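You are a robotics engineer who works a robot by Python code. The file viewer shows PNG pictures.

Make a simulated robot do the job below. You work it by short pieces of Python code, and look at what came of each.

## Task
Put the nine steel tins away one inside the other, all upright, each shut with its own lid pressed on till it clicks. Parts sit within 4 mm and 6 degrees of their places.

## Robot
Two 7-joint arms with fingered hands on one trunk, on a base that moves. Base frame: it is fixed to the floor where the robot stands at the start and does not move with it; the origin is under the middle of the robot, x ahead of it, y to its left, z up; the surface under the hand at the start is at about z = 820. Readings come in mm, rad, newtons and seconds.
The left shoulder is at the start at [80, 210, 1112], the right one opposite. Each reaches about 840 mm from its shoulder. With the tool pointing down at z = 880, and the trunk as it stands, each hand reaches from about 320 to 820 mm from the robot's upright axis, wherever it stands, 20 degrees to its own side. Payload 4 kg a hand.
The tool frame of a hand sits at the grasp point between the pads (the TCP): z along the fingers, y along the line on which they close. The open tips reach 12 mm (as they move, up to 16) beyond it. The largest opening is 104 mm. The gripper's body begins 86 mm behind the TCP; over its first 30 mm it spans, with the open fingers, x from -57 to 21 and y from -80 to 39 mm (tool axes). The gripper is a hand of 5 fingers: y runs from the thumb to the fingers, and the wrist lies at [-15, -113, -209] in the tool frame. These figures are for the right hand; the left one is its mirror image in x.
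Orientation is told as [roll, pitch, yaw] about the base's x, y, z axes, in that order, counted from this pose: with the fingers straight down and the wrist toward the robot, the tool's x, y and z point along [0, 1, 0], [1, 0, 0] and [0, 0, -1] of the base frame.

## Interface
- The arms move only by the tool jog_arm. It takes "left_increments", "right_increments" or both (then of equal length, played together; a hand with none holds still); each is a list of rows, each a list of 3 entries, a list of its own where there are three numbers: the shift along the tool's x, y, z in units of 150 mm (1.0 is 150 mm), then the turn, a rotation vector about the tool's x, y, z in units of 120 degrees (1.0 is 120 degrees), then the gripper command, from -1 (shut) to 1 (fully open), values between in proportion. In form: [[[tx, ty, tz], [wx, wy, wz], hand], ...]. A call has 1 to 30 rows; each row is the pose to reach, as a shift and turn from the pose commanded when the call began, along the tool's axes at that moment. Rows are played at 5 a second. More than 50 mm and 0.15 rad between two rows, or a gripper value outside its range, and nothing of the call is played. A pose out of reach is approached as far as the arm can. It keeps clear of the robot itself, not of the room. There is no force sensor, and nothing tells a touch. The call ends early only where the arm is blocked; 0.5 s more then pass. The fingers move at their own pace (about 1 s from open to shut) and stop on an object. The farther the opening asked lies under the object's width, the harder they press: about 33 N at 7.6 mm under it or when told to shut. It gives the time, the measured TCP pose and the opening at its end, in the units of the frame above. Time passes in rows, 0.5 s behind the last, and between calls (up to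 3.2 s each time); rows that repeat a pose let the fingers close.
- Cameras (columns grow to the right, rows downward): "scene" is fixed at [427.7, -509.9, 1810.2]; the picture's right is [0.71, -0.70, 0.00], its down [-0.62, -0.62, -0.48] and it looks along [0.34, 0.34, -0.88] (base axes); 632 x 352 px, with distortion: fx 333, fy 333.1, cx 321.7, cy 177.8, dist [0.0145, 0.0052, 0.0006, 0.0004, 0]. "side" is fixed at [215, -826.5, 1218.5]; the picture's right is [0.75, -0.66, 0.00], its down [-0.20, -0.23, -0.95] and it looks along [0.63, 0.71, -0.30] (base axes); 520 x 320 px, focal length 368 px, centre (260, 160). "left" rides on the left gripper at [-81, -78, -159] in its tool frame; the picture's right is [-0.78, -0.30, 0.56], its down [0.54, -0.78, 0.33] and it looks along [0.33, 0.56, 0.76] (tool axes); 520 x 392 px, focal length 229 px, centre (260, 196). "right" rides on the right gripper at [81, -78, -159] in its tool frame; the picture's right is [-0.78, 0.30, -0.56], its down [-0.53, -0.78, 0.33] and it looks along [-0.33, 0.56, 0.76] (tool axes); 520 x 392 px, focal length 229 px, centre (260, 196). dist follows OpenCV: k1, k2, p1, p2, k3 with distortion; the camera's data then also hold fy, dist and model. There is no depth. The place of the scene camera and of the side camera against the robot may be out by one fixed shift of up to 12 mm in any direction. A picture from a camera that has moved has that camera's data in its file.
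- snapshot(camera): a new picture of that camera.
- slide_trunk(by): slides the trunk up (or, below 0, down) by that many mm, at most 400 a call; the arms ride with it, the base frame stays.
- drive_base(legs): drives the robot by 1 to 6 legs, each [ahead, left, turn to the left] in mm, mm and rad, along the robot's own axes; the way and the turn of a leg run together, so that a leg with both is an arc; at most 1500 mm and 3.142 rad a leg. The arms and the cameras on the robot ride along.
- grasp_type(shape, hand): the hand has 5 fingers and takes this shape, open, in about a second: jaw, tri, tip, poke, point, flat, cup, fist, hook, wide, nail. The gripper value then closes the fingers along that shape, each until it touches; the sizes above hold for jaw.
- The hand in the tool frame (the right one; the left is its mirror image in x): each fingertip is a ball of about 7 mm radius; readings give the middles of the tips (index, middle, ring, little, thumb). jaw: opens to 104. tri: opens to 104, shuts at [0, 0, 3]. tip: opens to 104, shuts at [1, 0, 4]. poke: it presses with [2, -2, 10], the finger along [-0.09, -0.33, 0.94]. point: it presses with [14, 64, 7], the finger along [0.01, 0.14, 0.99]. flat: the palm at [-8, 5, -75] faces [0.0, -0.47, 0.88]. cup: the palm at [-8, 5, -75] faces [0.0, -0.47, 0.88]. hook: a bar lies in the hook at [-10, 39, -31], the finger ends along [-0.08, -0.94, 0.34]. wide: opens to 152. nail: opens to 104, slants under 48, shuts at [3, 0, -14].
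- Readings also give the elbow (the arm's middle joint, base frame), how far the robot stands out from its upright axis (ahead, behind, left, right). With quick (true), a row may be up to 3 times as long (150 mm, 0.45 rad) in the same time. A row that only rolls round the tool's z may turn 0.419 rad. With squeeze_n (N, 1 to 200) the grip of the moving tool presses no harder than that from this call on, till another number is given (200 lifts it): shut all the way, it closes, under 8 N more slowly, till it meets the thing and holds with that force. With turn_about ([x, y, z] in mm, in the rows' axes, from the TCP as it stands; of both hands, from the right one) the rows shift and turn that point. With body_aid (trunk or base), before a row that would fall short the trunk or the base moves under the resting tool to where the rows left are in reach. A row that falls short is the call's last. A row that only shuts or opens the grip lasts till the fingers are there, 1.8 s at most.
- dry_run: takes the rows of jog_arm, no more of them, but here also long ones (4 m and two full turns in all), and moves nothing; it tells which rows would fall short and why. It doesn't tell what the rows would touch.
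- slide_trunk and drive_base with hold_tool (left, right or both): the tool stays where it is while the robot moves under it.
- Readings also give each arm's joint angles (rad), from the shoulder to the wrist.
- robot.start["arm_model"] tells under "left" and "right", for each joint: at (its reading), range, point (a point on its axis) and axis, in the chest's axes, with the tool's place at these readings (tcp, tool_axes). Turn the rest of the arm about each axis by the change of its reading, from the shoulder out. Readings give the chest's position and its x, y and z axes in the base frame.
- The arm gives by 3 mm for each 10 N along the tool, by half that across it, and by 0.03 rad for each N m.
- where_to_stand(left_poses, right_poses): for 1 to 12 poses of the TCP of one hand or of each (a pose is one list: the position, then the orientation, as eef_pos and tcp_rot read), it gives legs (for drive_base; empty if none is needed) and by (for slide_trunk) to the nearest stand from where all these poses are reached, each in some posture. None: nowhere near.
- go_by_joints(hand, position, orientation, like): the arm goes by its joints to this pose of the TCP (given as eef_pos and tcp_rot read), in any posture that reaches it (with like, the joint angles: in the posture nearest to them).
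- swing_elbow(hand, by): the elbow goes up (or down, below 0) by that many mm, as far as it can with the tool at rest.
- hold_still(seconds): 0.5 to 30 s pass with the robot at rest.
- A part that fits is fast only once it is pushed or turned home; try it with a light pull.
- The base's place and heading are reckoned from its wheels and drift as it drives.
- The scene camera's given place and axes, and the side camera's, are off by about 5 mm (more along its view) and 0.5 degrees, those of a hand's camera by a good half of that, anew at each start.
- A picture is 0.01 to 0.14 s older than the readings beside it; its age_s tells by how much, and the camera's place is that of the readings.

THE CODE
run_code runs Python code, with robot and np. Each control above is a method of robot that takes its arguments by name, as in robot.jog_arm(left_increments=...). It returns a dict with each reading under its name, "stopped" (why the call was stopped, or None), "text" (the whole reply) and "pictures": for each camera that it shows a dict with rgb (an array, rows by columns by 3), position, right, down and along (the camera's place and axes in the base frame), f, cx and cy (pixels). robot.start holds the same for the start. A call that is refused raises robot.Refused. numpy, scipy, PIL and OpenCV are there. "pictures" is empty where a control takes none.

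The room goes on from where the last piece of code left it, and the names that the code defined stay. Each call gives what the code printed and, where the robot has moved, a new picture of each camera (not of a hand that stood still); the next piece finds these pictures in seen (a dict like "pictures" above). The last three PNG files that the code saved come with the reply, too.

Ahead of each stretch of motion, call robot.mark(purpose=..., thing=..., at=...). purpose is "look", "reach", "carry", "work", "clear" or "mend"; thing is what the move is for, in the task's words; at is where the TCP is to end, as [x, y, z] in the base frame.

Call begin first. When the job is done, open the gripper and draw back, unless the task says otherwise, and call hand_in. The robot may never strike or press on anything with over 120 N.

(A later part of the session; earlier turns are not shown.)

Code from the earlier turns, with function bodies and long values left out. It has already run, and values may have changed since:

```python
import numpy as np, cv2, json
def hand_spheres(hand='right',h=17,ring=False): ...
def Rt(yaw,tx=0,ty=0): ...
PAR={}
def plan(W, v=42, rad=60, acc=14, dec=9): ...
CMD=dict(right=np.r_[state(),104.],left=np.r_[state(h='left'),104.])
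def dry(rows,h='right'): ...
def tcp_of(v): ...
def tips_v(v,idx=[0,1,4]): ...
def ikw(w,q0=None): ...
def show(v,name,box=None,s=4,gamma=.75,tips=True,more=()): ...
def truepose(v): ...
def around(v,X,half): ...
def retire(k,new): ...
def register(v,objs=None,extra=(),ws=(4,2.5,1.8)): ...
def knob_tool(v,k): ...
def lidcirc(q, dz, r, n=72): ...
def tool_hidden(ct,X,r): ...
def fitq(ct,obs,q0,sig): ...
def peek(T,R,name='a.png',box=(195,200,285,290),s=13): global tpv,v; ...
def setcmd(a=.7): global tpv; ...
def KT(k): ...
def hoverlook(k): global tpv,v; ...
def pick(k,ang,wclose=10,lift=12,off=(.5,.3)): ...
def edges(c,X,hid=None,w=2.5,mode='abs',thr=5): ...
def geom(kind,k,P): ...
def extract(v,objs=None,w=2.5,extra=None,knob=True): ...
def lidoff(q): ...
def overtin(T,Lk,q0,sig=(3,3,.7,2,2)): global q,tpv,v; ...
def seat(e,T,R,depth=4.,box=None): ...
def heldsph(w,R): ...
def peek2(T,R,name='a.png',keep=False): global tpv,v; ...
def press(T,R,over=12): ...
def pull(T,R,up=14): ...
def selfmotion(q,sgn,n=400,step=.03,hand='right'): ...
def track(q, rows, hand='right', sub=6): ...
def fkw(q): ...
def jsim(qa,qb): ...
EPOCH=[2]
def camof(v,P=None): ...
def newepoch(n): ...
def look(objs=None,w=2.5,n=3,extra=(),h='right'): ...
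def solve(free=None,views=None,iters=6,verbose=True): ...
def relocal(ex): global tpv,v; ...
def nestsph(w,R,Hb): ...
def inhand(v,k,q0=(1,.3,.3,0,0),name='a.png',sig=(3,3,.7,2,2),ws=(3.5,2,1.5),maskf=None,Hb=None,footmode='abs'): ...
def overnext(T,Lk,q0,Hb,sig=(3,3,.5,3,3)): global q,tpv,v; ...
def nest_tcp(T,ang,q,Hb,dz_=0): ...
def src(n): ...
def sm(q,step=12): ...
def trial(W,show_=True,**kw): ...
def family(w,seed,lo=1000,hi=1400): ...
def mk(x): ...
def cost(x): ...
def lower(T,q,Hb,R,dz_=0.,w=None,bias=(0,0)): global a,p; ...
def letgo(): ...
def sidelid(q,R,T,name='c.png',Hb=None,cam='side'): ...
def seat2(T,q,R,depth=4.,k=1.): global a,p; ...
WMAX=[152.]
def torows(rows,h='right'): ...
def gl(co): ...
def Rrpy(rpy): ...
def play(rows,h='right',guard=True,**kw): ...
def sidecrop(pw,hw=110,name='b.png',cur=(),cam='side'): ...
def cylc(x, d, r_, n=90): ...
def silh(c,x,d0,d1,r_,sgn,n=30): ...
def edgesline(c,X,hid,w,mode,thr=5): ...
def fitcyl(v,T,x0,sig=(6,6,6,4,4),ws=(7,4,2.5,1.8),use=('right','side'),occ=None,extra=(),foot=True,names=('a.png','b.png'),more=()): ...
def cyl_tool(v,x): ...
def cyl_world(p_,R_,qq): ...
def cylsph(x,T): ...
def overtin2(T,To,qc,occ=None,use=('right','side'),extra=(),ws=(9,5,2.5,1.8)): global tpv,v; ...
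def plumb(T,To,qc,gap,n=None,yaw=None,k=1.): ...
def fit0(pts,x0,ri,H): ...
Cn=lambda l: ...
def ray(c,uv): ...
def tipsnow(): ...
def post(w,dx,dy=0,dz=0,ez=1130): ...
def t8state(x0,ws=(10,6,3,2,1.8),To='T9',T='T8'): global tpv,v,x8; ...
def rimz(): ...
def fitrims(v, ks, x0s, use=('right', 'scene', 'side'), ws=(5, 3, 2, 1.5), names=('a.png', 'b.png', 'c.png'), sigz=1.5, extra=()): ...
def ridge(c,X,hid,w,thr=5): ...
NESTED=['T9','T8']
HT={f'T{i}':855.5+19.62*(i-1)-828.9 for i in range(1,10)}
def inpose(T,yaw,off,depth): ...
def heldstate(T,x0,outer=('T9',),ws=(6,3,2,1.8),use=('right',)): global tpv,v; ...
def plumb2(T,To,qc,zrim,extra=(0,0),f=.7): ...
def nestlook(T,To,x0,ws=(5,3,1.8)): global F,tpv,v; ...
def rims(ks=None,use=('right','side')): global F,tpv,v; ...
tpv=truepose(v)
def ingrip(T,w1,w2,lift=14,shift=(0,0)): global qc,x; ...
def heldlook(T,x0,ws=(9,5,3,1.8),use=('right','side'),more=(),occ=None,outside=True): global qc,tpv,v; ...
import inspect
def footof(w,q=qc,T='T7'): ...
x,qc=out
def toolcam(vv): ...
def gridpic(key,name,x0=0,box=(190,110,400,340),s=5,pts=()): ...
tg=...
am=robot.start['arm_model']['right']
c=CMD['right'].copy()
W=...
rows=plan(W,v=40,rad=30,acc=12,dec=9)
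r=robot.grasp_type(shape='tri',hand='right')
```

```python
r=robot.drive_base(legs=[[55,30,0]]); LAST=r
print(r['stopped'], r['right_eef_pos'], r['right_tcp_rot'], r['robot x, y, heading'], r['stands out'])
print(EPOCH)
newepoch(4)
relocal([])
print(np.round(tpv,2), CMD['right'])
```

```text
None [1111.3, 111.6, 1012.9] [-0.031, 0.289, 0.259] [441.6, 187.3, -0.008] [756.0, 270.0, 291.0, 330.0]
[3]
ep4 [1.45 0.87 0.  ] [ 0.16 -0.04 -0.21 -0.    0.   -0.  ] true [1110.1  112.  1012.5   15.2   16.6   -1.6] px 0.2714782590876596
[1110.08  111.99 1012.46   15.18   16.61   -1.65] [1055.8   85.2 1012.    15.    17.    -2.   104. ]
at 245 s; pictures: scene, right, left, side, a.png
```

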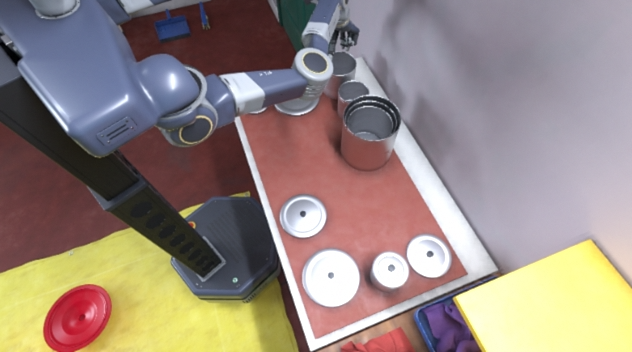

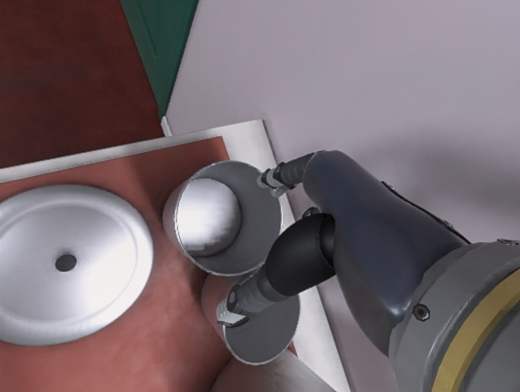

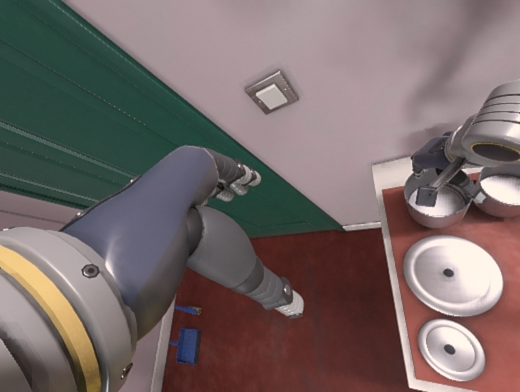

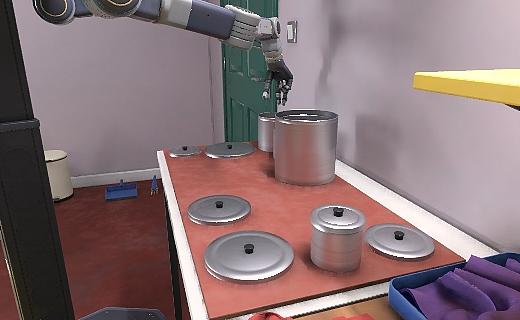

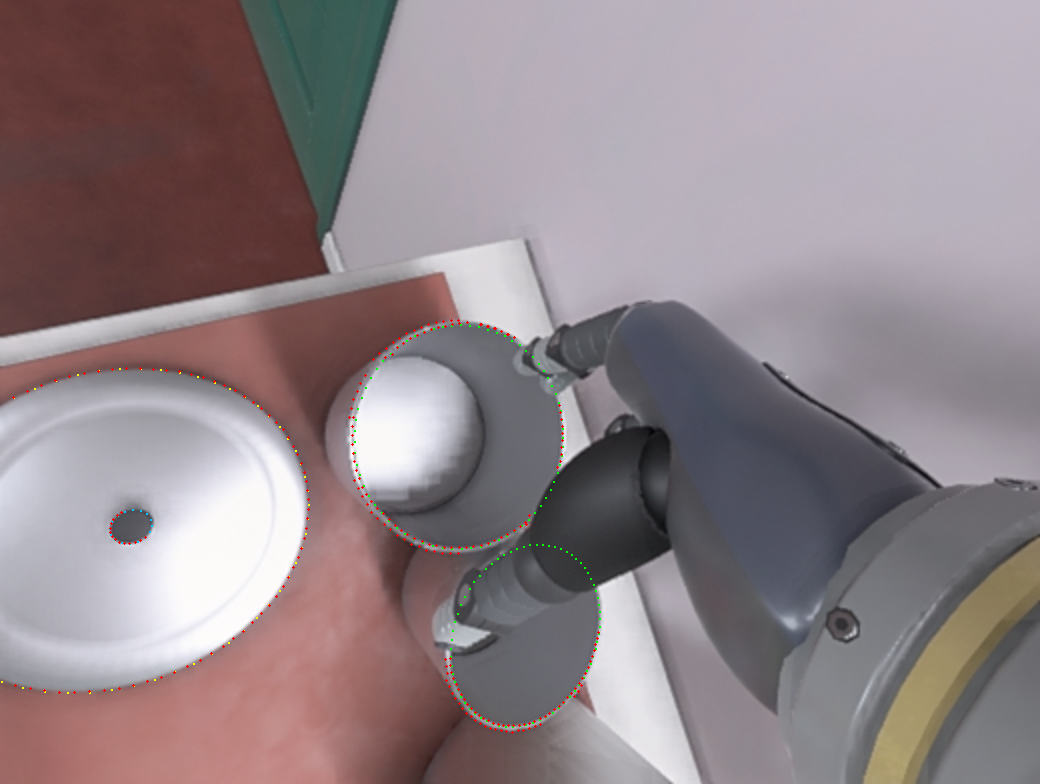

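```python
CMD['right'][:3]=tpv[:3]-np.array([0.5,-0.3,0.4])
c=CMD['right'].copy()
g=np.r_[inpose('T6',15,(0,16),40)[:3],15,17,-1,38]
print(g)
zs=[1008,998,984,967,948,931,919,g[2]]
ws=[78,55,38,38,38,38,38,38]
rows=[]
for i,(z,w) in enumerate(zip(zs,ws)):
    s=min(1,(i+1)/3)
    rows.append(np.r_[c[:2]+(g[:2]-c[:2])*s,z,c[3:6]+(g[3:6]-c[3:6])*s,w])
r=play(np.array(rows))
print(r['stopped'], r['right_fingertips'])
out=heldlook('T6',np.r_[PAR['T6'][:3],0,0])
print(out)
```

```text
[1110.85  115.18  914.07   15.     17.     -1.     38.  ]
t 247.9 cmd [1110.8  115.2  914.1   15.    17.    -1.    38. ] 
  meas-cmd [ 3.05  0.62 -0.67  0.19 -0.44  0.22] w 36.3 elbow [799.3, -42.7, 1194.6] chest z 1308.0
  q [-0.016, 1.225, -1.258, 0.41, 1.077, -1.019, 0.164]
None [[7.8, 25.9, 4.0], [-8.5, 26.6, 3.6], [-24.6, -7.8, -56.0], [-35.7, -8.2, -61.9], [-0.1, -27.7, 3.0]]
true-cmd [ 1.   1.2  0.7  0.3 -0.5  0.1] {'rimT5': 23, 'rimoT5': 12, 'rimT6': 15, 'rimoT6': 9, 'lidL9': 44, 'knobL9': 14}
T6 rim [1125.77  119.55  953.96    1.11   -0.44] +- [0.15 0.16 0.33 0.13 0.14] foot [1128.2  118.6  829.3] [('ri', 63), ('ri', 21), ('ri', 38), ('ri', 30), ('ri', 30), ('si', 42), ('si', 17), ('si', 30)]
in tool [ -1.3   2.5 -41.6 -17.5   0.1]
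[1125.77  119.55  953.96    1.11   -0.44]
at 248 s; pictures: scene, right, side, a.png, b.png
```

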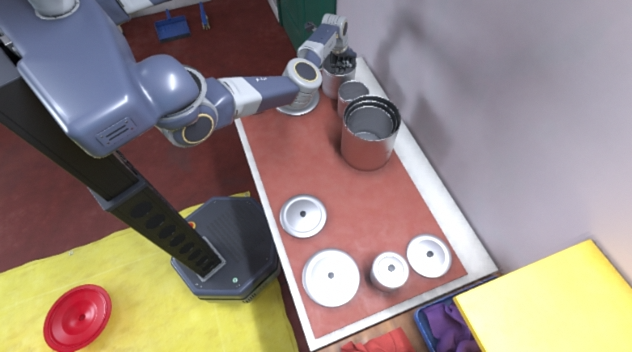

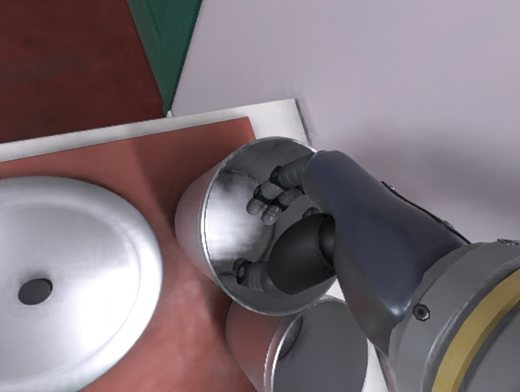

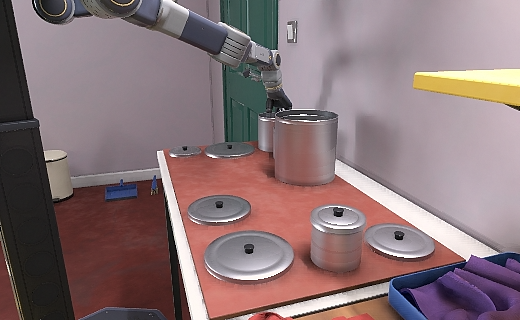

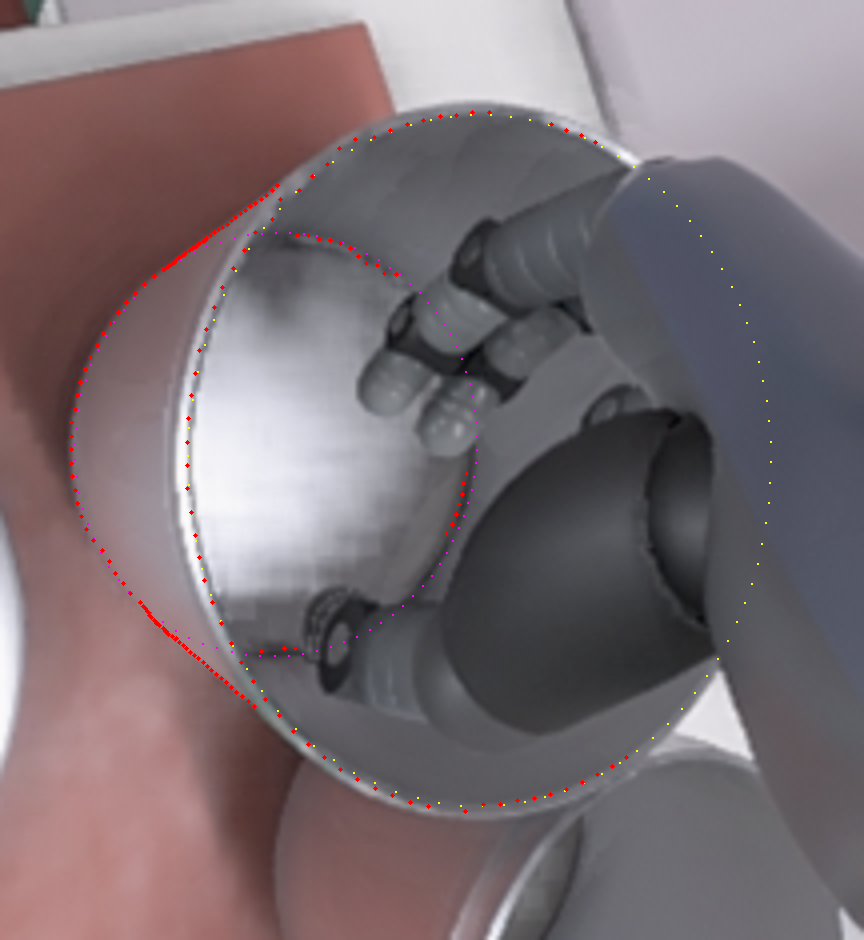

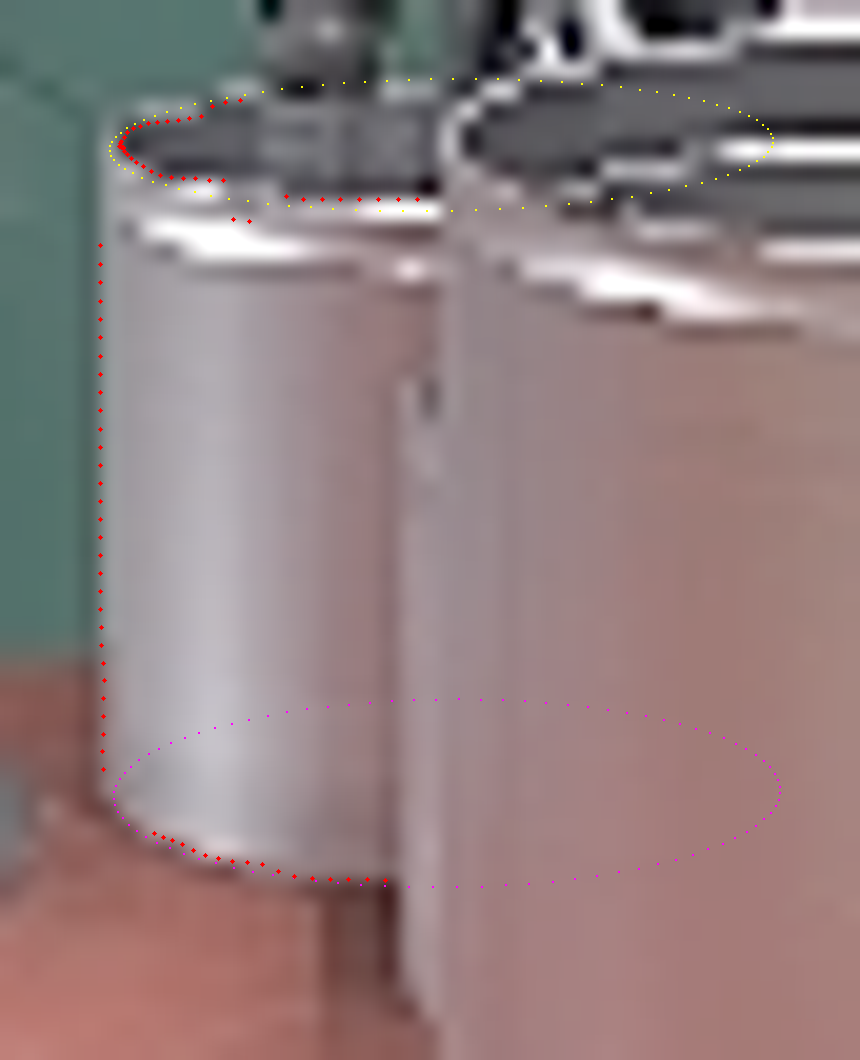

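```python
out=ingrip('T6',64,84,lift=14)
print(out, qc, LAST['right_fingertips'], LAST['right_width'])
```

```text
t 250.0 cmd [1111.9  116.4  914.8   15.    17.    -1.    84. ] 
  meas-cmd [ 1.15  0.09 -0.55  0.07 -0.21  0.22] w 83.2 elbow [799.5, -38.1, 1199.6] chest z 1308.0
  q [-0.021, 1.229, -1.257, 0.401, 1.08, -1.025, 0.159]
[[8.6, 48.8, 4.3], [-8.6, 41.2, 4.6], [-24.6, -7.8, -56.0], [-35.7, -8.2, -61.9], [-1.0, -36.9, 5.1]]
t 251.3 cmd [1111.9  116.4  928.8   15.    17.    -1.    84. ] 
  meas-cmd [ 1.85 -0.21  0.45  0.12 -0.5   0.28] w 85.6 elbow [802.7, -43.9, 1201.2] chest z 1308.0
  q [0.003, 1.243, -1.257, 0.456, 1.066, -1.056, 0.187]
[[8.6, 48.8, 4.3], [-9.1, 51.4, 3.8], [-24.6, -7.8, -56.0], [-35.7, -8.2, -61.9], [4.3, -30.5, 4.5]]
true-cmd [-0.3  1.8  0.6  0.4 -0.4  0.1] {'rimT5': 23, 'rimoT5': 14, 'lidL9': 47, 'knobL9': 14}
T6 rim [1129.28  123.62  967.21    3.32    2.1 ] +- [0.24 0.16 0.42 0.17 0.13] foot [1136.5  128.2  842.8] [('ri', 43), ('ri', 43), ('ri', 36), ('ri', 28), ('ri', 30), ('si', 33), ('si', 17), ('si', 30)]
in tool [ -0.1   6.9 -41.5 -20.4   2. ]
None [ -0.1    6.9  -41.54 -20.37   2.04] [[8.6, 48.8, 4.3], [-9.1, 51.4, 3.8], [-24.6, -7.8, -56.0], [-35.7, -8.2, -61.9], [4.3, -30.5, 4.5]] 85.6
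at 252 s; pictures: scene, right, side, a.png, b.png
```

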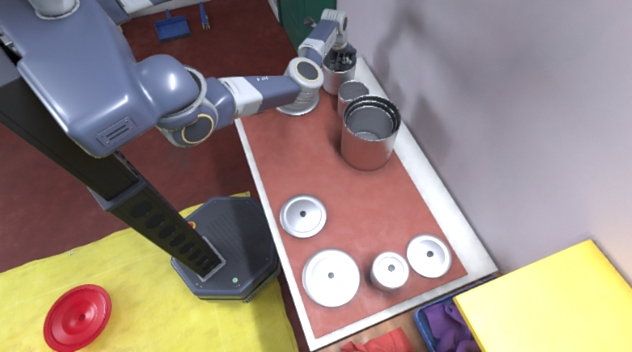

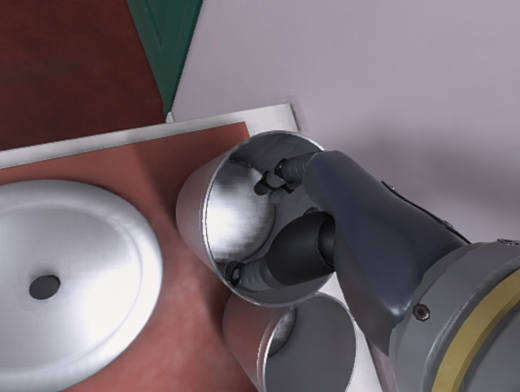

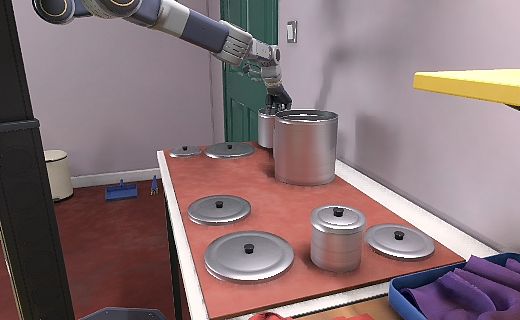

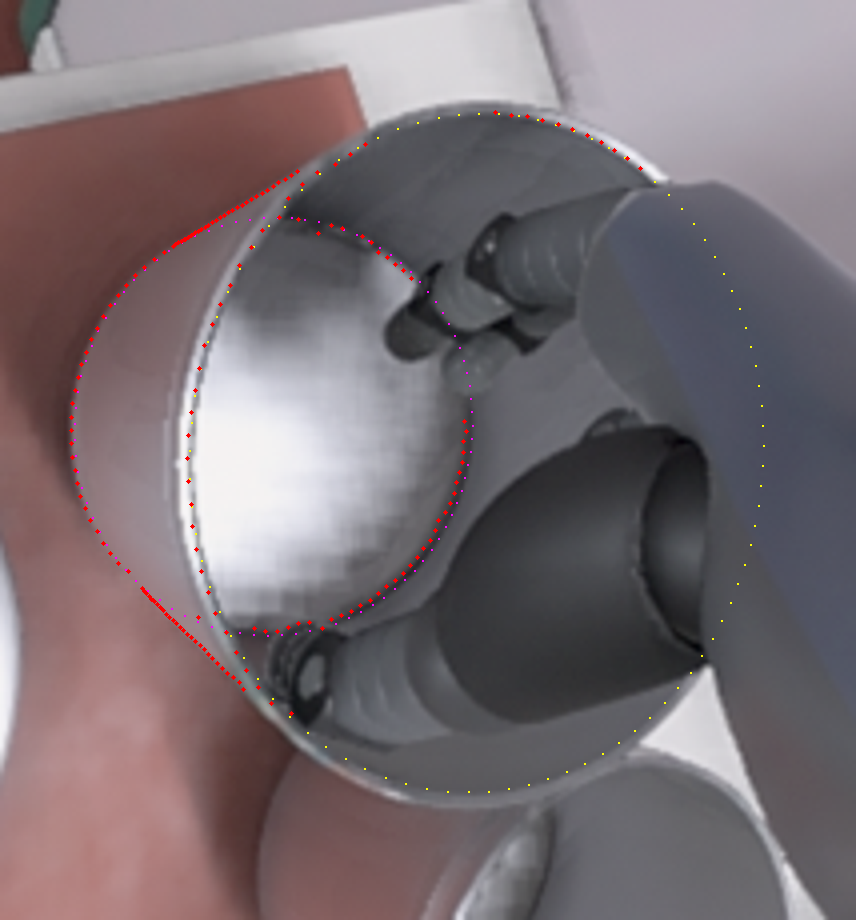

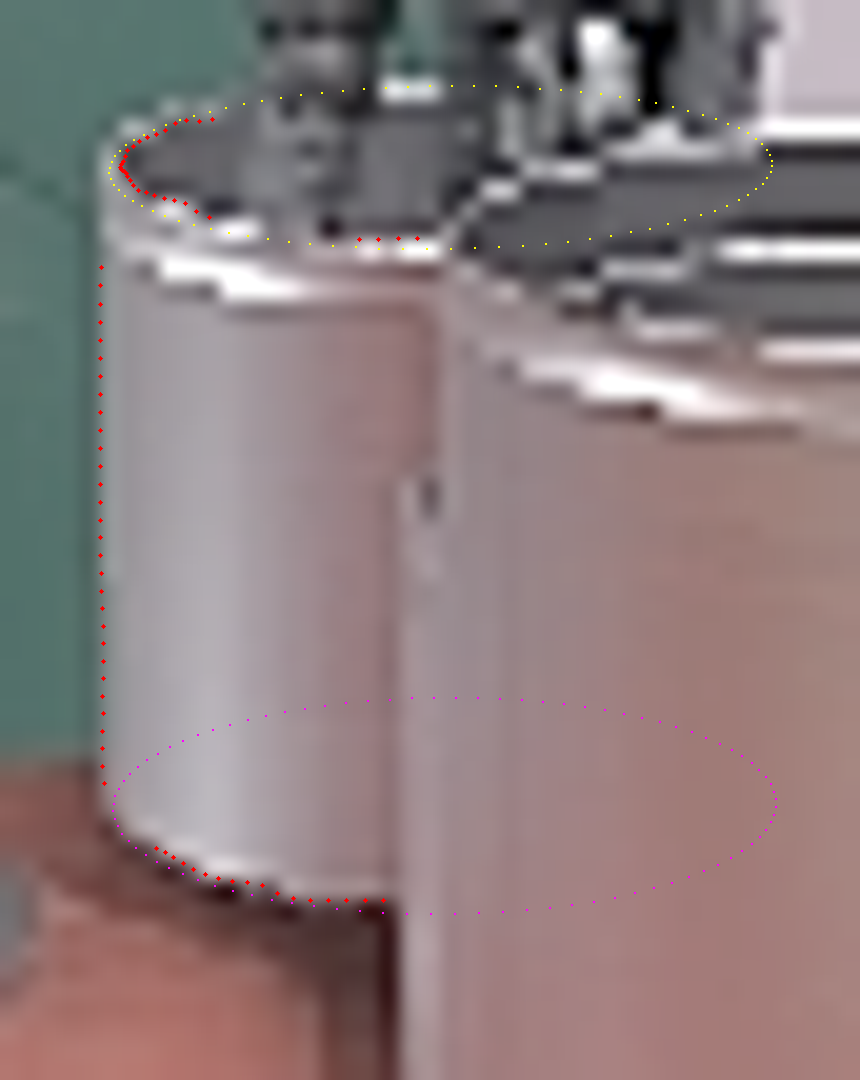

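```python
q0=qc.copy()
x=heldlook('T6',np.array([1129.3,123.6,967.2,3.3,2.1]))
print(qc-q0)
c=CMD['right'].copy()
qq=qc.copy(); qq[3]+=1.0
w1=plumb('T6','T7',qq,1033-979.9,yaw=0); print(np.round(w1,1))
w1[4]=min(w1[4],19.5); w1[5]=-1
W=[c, np.r_[c[0]-2,c[1]+1,1010,14,17,-1,84], np.r_[1075,55,w1[2]+2,10,18,-1,84], w1]
rows=plan(W,v=28,rad=60,acc=7,dec=7)
for w in rows:
    x_=footof(w,qc); ft=x_[2]-HT['T6']-4
    print(np.round(w,1),'T9',round(np.hypot(x_[0]-984,x_[1]+153)-85-62),'T5',round(np.hypot(x_[0]-1077.6,x_[1]-.2)-53-62), round(ft))
print(dry(rows))
```

```text
true-cmd [-0.3  1.8  0.6  0.4 -0.4  0.1] {'rimT5': 23, 'rimoT5': 14, 'lidL9': 47, 'knobL9': 14}
T6 rim [1129.24  123.54  967.25    3.33    2.15] +- [0.24 0.15 0.43 0.17 0.13] foot [1136.5  128.2  842.8] [('ri', 48), ('ri', 43), ('ri', 35), ('ri', 28), ('ri', 30), ('si', 33), ('si', 17), ('si', 30)]
in tool [ -0.2   6.8 -41.6 -20.4   2.1]
[-0.08 -0.07 -0.02 -0.03  0.04]
[ 963.7 -154.4 1120.8    0.    19.8   -2.2   84. ]
[1111.8  116.5  932.6   15.    17.    -1.    84. ] T9 164 T5 17 842
[1111.5  116.6  943.1   14.8   17.    -1.    84. ] T9 164 T5 17 852
[1111.   116.6  960.3   14.6   17.    -1.    84. ] T9 164 T5 17 869
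[1109.3  114.6  984.    14.2   17.    -1.    84. ] T9 161 T5 14 893
[1105.8  109.4 1010.6   13.7   17.1   -1.    84. ] T9 155 T5 8 920
[1100.8  101.  1036.1   13.    17.3   -1.    84. ] T9 145 T5 -2 945
[1094.4   89.7 1060.1   12.2   17.4   -1.    84. ] T9 132 T5 -15 969
[1087.    76.4 1082.8   11.4   17.7   -1.    84. ] T9 116 T5 -30 992
[1077.7   59.5 1102.1   10.4   17.9   -1.    84. ] T9 97 T5 -49 1011
[1066.4   38.6 1115.3    9.3   18.1   -1.    84. ] T9 73 T5 -72 1024
[1053.8   15.2 1121.5    8.1   18.3   -1.    84. ] T9 46 T5 -96 1030
[1041.    -8.9 1122.2    6.9   18.5   -1.    84. ] T9 19 T5 -97 1031
[1028.2  -33.1 1121.9    5.8   18.6   -1.    84. ] T9 -9 T5 -72 1030
[1015.4  -57.2 1121.7    4.6   18.8   -1.    84. ] T9 -37 T5 -45 1030
[1002.5  -81.3 1121.5    3.5   19.    -1.    84. ] T9 -64 T5 -18 1030
[ 989.7 -105.5 1121.3    2.3   19.1   -1.    84. ] T9 -92 T5 9 1030
[ 978.5 -126.5 1121.1    1.3   19.3   -1.    84. ] T9 -116 T5 33 1029
[ 970.4 -141.7 1120.9    0.6   19.4   -1.    84. ] T9 -133 T5 51 1029
[ 965.5 -151.  1120.8    0.2   19.5   -1.    84. ] T9 -144 T5 61 1029
[ 963.7 -154.4 1120.8    0.    19.5   -1.    84. ] T9 -146 T5 65 1029
every row is in reach
right fingertips at the last pose, as now bent (base frame): [[1008.0, -147.0, 1097.0], [1009.0, -165.0, 1097.0], [975.0, -180.0, 1173.0], [976.0, -191.0, 1179.0], [932.0, -152.0, 1123.0]]
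None
at 252 s; pictures: scene, side, a.png, b.png
```

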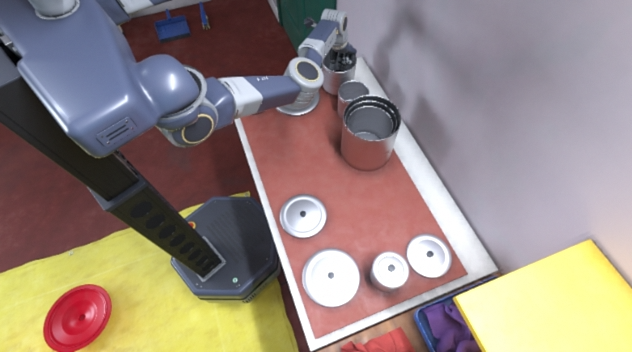

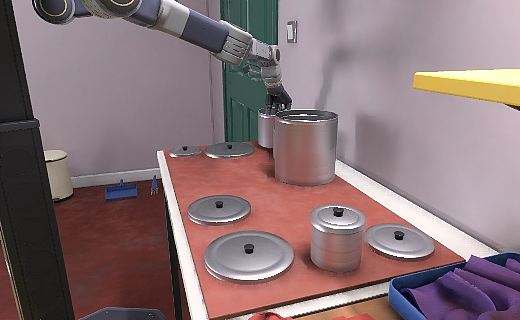

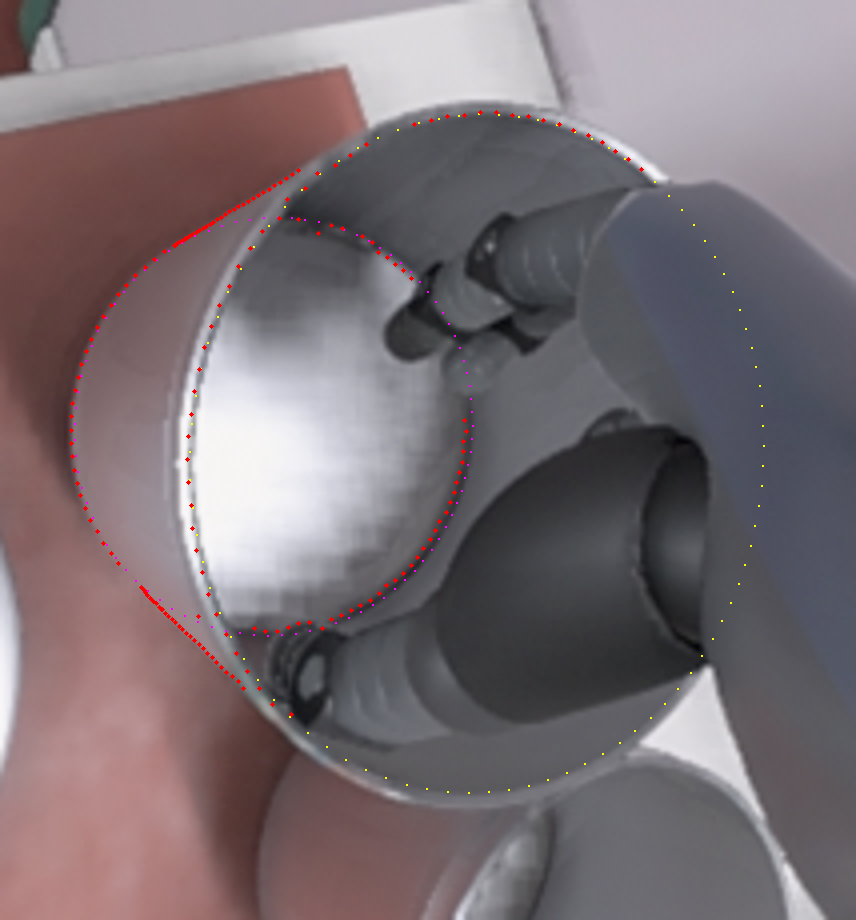

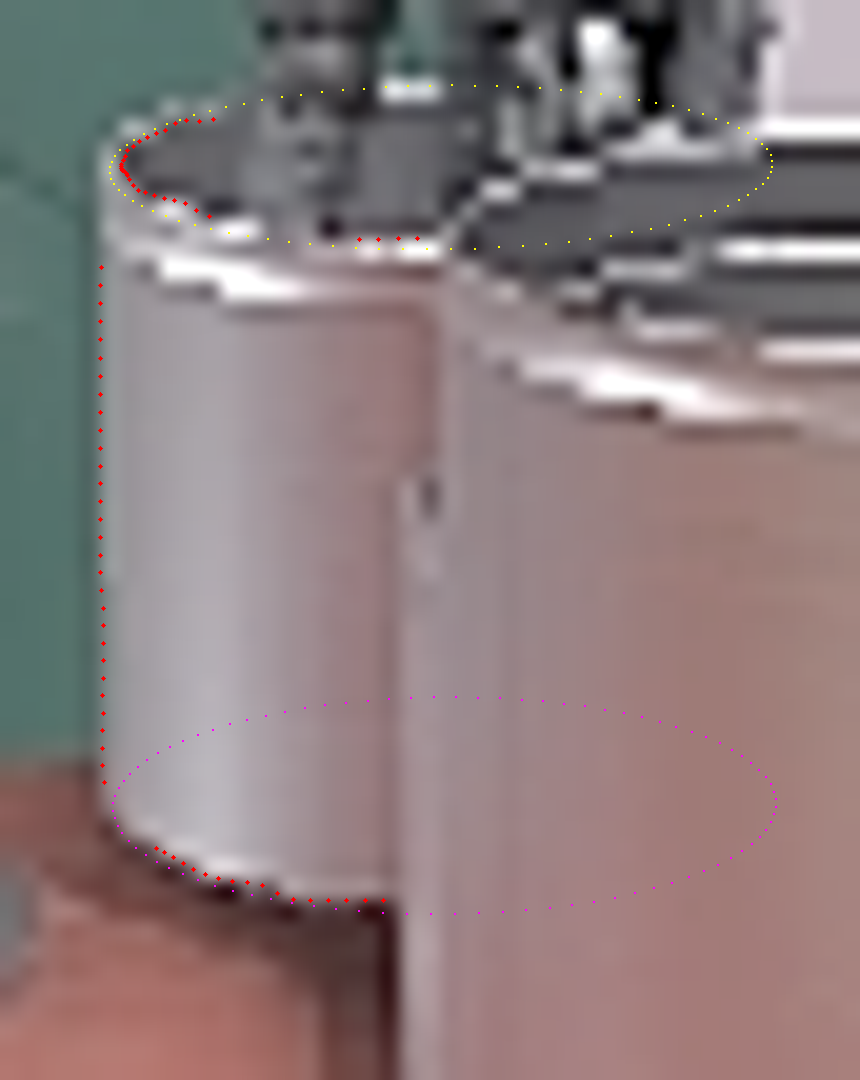

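```python
W=[c, np.r_[c[0]-4,c[1]+3,1060,14,17,-1,84], np.r_[1075,55,w1[2]+2,10,18,-1,84], w1]
rows=plan(W,v=28,rad=50,acc=7,dec=7)
ok=True
for w in rows:
    x_=footof(w,qc); ft=x_[2]-HT['T6']-4
    a9=np.hypot(x_[0]-984,x_[1]+153)-85-62; a5=np.hypot(x_[0]-1077.6,x_[1]-.2)-53-62
    if (a9<12 and ft<1024) or (a5<12 and ft<948): ok=False; print('tight',w,a9,a5,ft)
if ok:
    robot.mark(purpose='carry',thing='open tin 6 into tin 7 (counted from the smallest)',at=[964.,-154.,923.])
    r=play(rows)
    print(r['stopped'], r['right_fingertips'])
    out=overtin2('T6','T9',qc)
    print(out)
```

```text
t 256.1 cmd [ 963.7 -154.4 1120.8    0.    19.5   -1.    84. ] 
  meas-cmd [-1.17 -2.31 -3.99  0.14 -0.25  0.23] w 81.2 elbow [664.4, -278.6, 1244.6] chest z 1309.3
  q [0.99, 1.386, -1.183, 1.429, 1.201, -1.628, 0.319]
None [[8.6, 48.8, 4.3], [-8.3, 49.1, 3.9], [-24.6, -7.8, -56.0], [-35.7, -8.2, -61.9], [-0.6, -33.4, 3.5]]
obs {'rimT5': 69, 'rimoT5': 63, 'rimT9': 43, 'rimoT9': 41, 'lidL6': 68, 'lidL7': 42, 'lidL9': 39} true-cmd [-1.8 -0.8 -3.4  0.3 -0.1  0.3]
T6 rim [ 981.25 -157.25 1155.8    -0.54    1.15] +- [0.2  0.13 0.3  0.15 0.11] foot [ 980.1 -154.7 1031.1] [('ri', 47), ('ri', 42), ('ri', 31), ('ri', 30), ('ri', 29), ('si', 56), ('si', 40), ('si', 30), ('si', 30)]
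in tool [ -2.7   5.6 -42.6 -18.8   1.9] rim-axis [-2.6 -4.1] foot-rim [-3.8 -1.6 18.9]
(array([ 981.25, -157.25, 1155.8 ,   -0.54,    1.15]), array([ -2.67,   5.57, -42.61, -18.83,   1.89]))
at 256 s; pictures: scene, right, side, c.png, a.png, b.png
```

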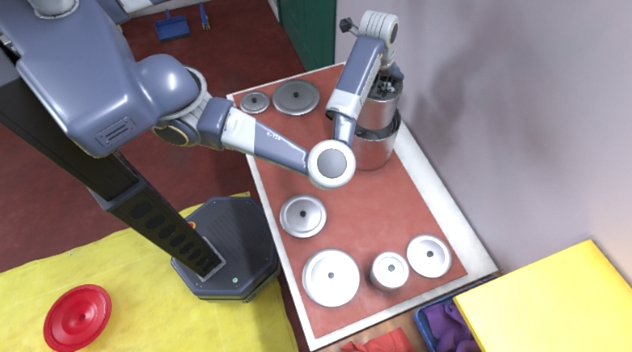

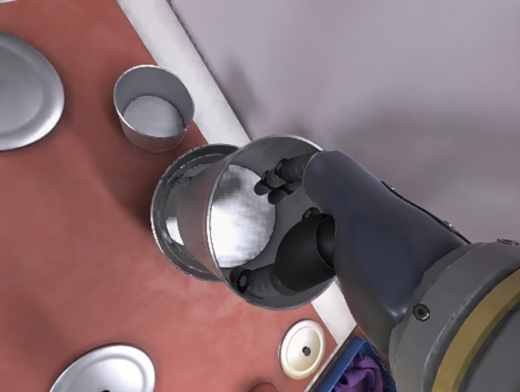

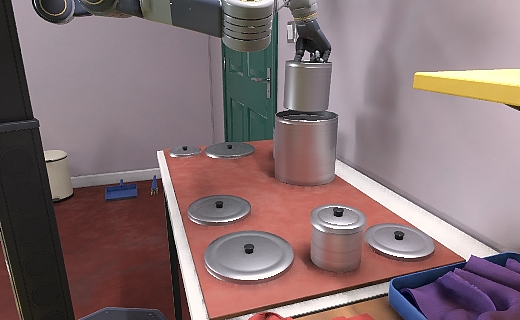

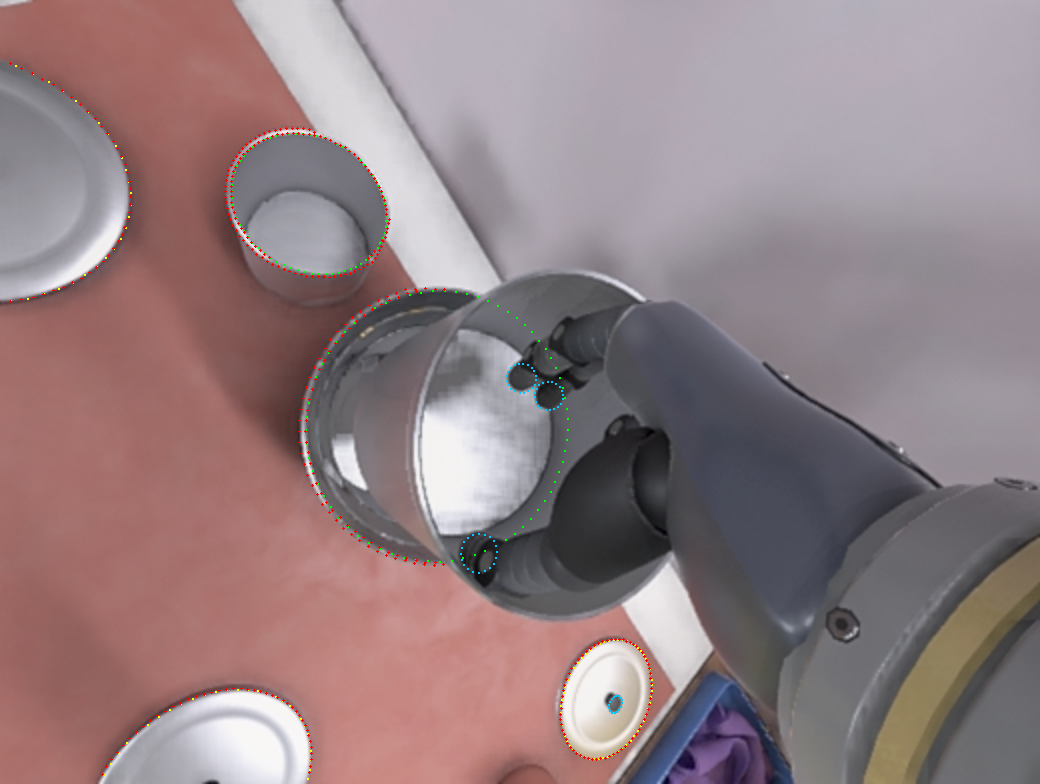

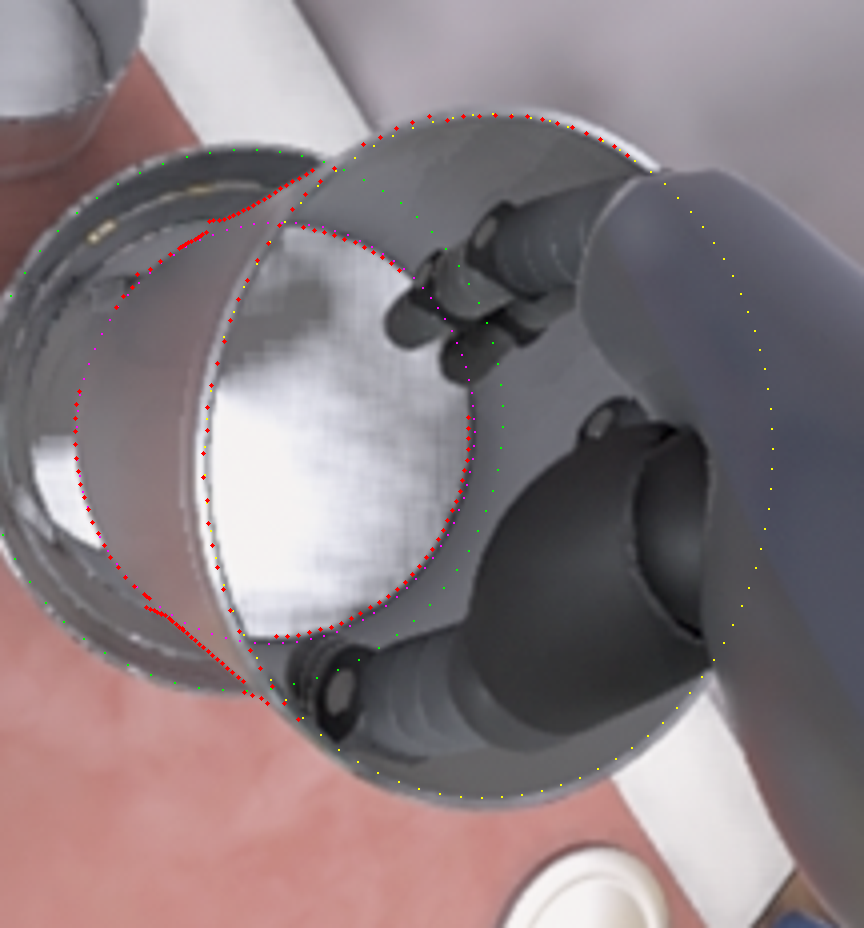

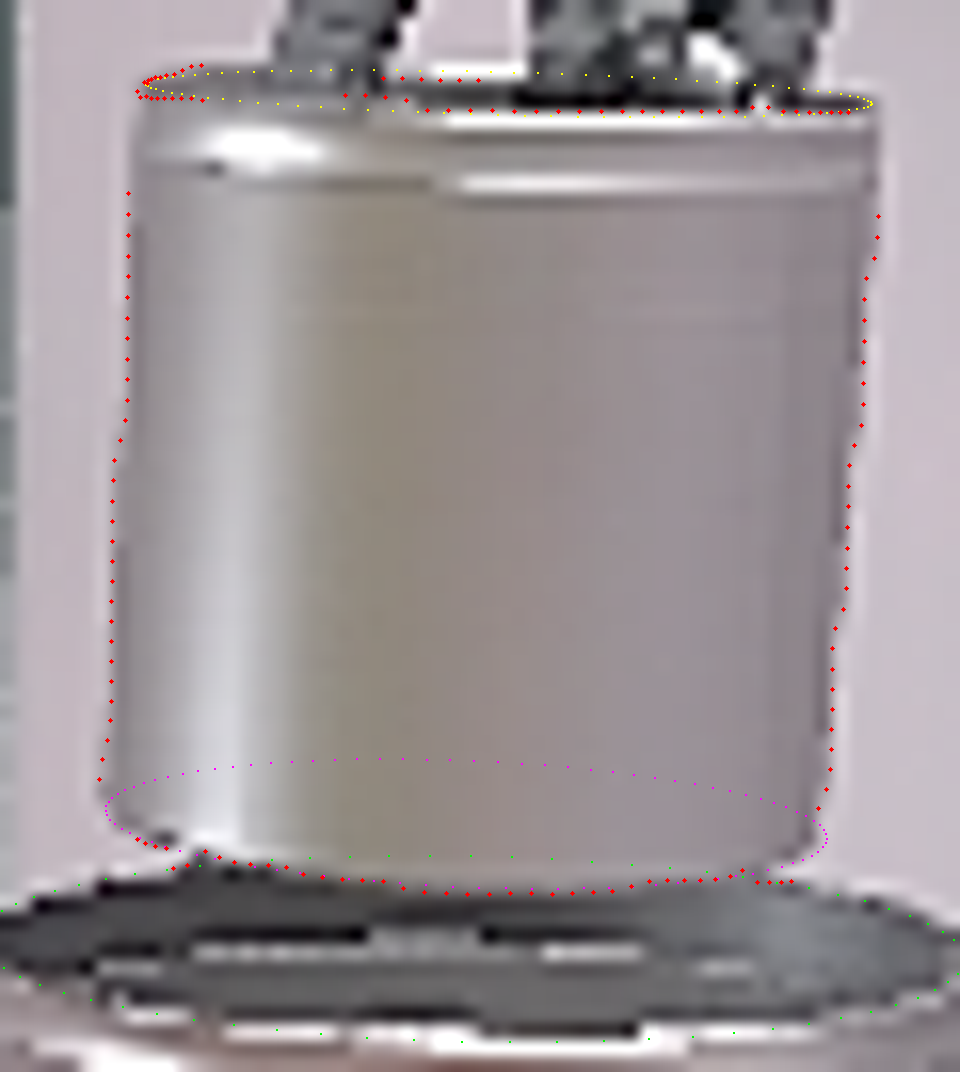

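```python
x,qc=out
def inclr(w,h=None,ks=None):
    ks=ks or NESTED
    S=np.array(hand_spheres('right',h if h is not None else w[6]/2+7),float)
    P=np.array(w[:3])+S[:,:3]@Rt(*w[3:6]).T
    res={}
    for k in ks:
        cx,cy,zr,rr=PAR[k]
        rho=np.hypot(P[:,0]-cx,P[:,1]-cy); dz=P[:,2]-zr
        d=np.where(dz<0,rr-rho,np.hypot(rr-rho,dz)*np.where((rho>rr)&(dz<0),-1,1))-S[:,3]
        i=d.argmin(); res[k]=(round(float(d[i]),1),S[i].astype(int).tolist())
    return res
c=CMD['right'].copy()
w2=plumb2('T6','T7',qc,976,f=0.5); print(np.round(w2,1))
w2[5]=-2.0
wf=w2.copy(); wf[2]-=13
print(inclr(wf,h=25))
Wa=np.r_[c[0]+3.2,c[1]+1.6,c[2]-30,c[3:]]
rows=plan([c,Wa,w2],v=24,rad=20,acc=6,dec=5)
for w in rows:
    xx=cyl_world(np.array(w[:3])+tpv[:3]-c[:3],Rt(*(np.array(w[3:6])+tpv[3:6]-c[3:6])),qc)
    print(np.round(w,1),np.round(xx,1))
```

```text
[ 964.9 -151.8  937.4    0.    19.    -2.1   84. ]
{'T9': (25.4, [-45, 18, -80, 12]), 'T8': (16.5, [-45, 18, -80, 12]), 'T7': (10.7, [-44, 23, -64, 10])}
[ 964.  -154.2 1117.4    0.    19.5   -1.    84. ] [ 981.6 -157.1 1152.4   -0.5    1.1]
[ 965.  -153.7 1108.1    0.    19.5   -1.    84. ] [ 982.6 -156.6 1143.2   -0.5    1.1]
[ 966.2 -153.1 1093.     0.    19.5   -1.    84. ] [ 983.7 -155.9 1128.    -0.5    1.1]
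[ 966.6 -152.7 1072.     0.    19.4   -1.1   84. ] [ 984.2 -155.4 1107.    -0.5    1. ]
[ 966.3 -152.5 1048.2    0.    19.4   -1.3   84. ] [ 983.8 -155.2 1083.3   -0.4    0.8]
[ 966.  -152.4 1024.5    0.    19.3   -1.4   84. ] [ 983.4 -154.9 1059.6   -0.3    0.7]
[ 965.7 -152.2 1000.7    0.    19.2   -1.6   84. ] [ 983.1 -154.6 1035.9   -0.2    0.5]
[ 965.4 -152.1  978.4    0.    19.1   -1.7   84. ] [ 982.7 -154.4 1013.5   -0.1    0.4]
[ 965.2 -151.9  960.8    0.    19.    -1.8   84. ] [ 982.4 -154.2  996.    -0.1    0.3]
[ 965.  -151.9  948.1    0.    19.    -1.9   84. ] [ 982.2 -154.1  983.3   -0.     0.2]
[ 964.9 -151.8  940.3    0.    19.    -2.    84. ] [ 982.1 -154.   975.5   -0.     0.2]
[ 964.9 -151.8  937.4    0.    19.    -2.    84. ] [ 982.1 -153.9  972.6   -0.     0.1]
at 256 s; pictures: none, as the robot has not moved
```

```python
w2[0]+=0.5; w2[1]+=0.5
rows=plan([c,Wa,w2],v=24,rad=20,acc=6,dec=5)
r=play(rows)
print(r['stopped'], r['right_fingertips'])
out=nestlook('T6','T7',np.array([983.5,-153.2,975,0,0.5]))
print(out)
```

```text
t 258.9 cmd [ 965.4 -151.3  937.4    0.    19.    -2.    84. ] 
  meas-cmd [ 0.74 -0.21 -3.81  0.08 -0.17  0.51] w 81.1 elbow [641.4, -255.4, 1156.3] chest z 1306.0
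  q [1.018, 1.066, -1.435, 1.337, 0.935, -1.274, 0.283]
None [[8.6, 48.8, 4.3], [-8.3, 49.1, 3.9], [-24.6, -7.8, -56.0], [-35.7, -8.2, -61.9], [0.2, -33.2, 3.7]]
true-cmd [ 1.4  1.  -4.9  0.3 -0.2  0.5]
T9 [ 984.15 -153.11 1011.92] +- [0.2  0.1  0.19] [('right', 68), ('side', 67)]
T8 [ 983.64 -152.82  995.2 ] +- [0.1  0.13 0.16] [('right', 83), ('side', 11)]
T7 [ 983.65 -152.62  979.15] +- [0.12 0.16 0.21] [('right', 70)]
T6 rim [ 985.   -151.83  971.98    0.45    0.57] +- [0.27 0.16 0.66 0.22 0.25] foot [ 986.  -150.6  847.3] [('ri', 33), ('ri', 42)]
in tool [ -2.8   4.6 -43.1 -19.2   2. ] rim [ 1.3  0.8 -7.2] foot [   2.3    2.  -131.9]
(array([ 985.  , -151.83,  971.98,    0.45,    0.57]), array([ -2.77,   4.58, -43.15, -19.23,   2.02]))
at 259 s; pictures: scene, right, side, b.png, a.png
```

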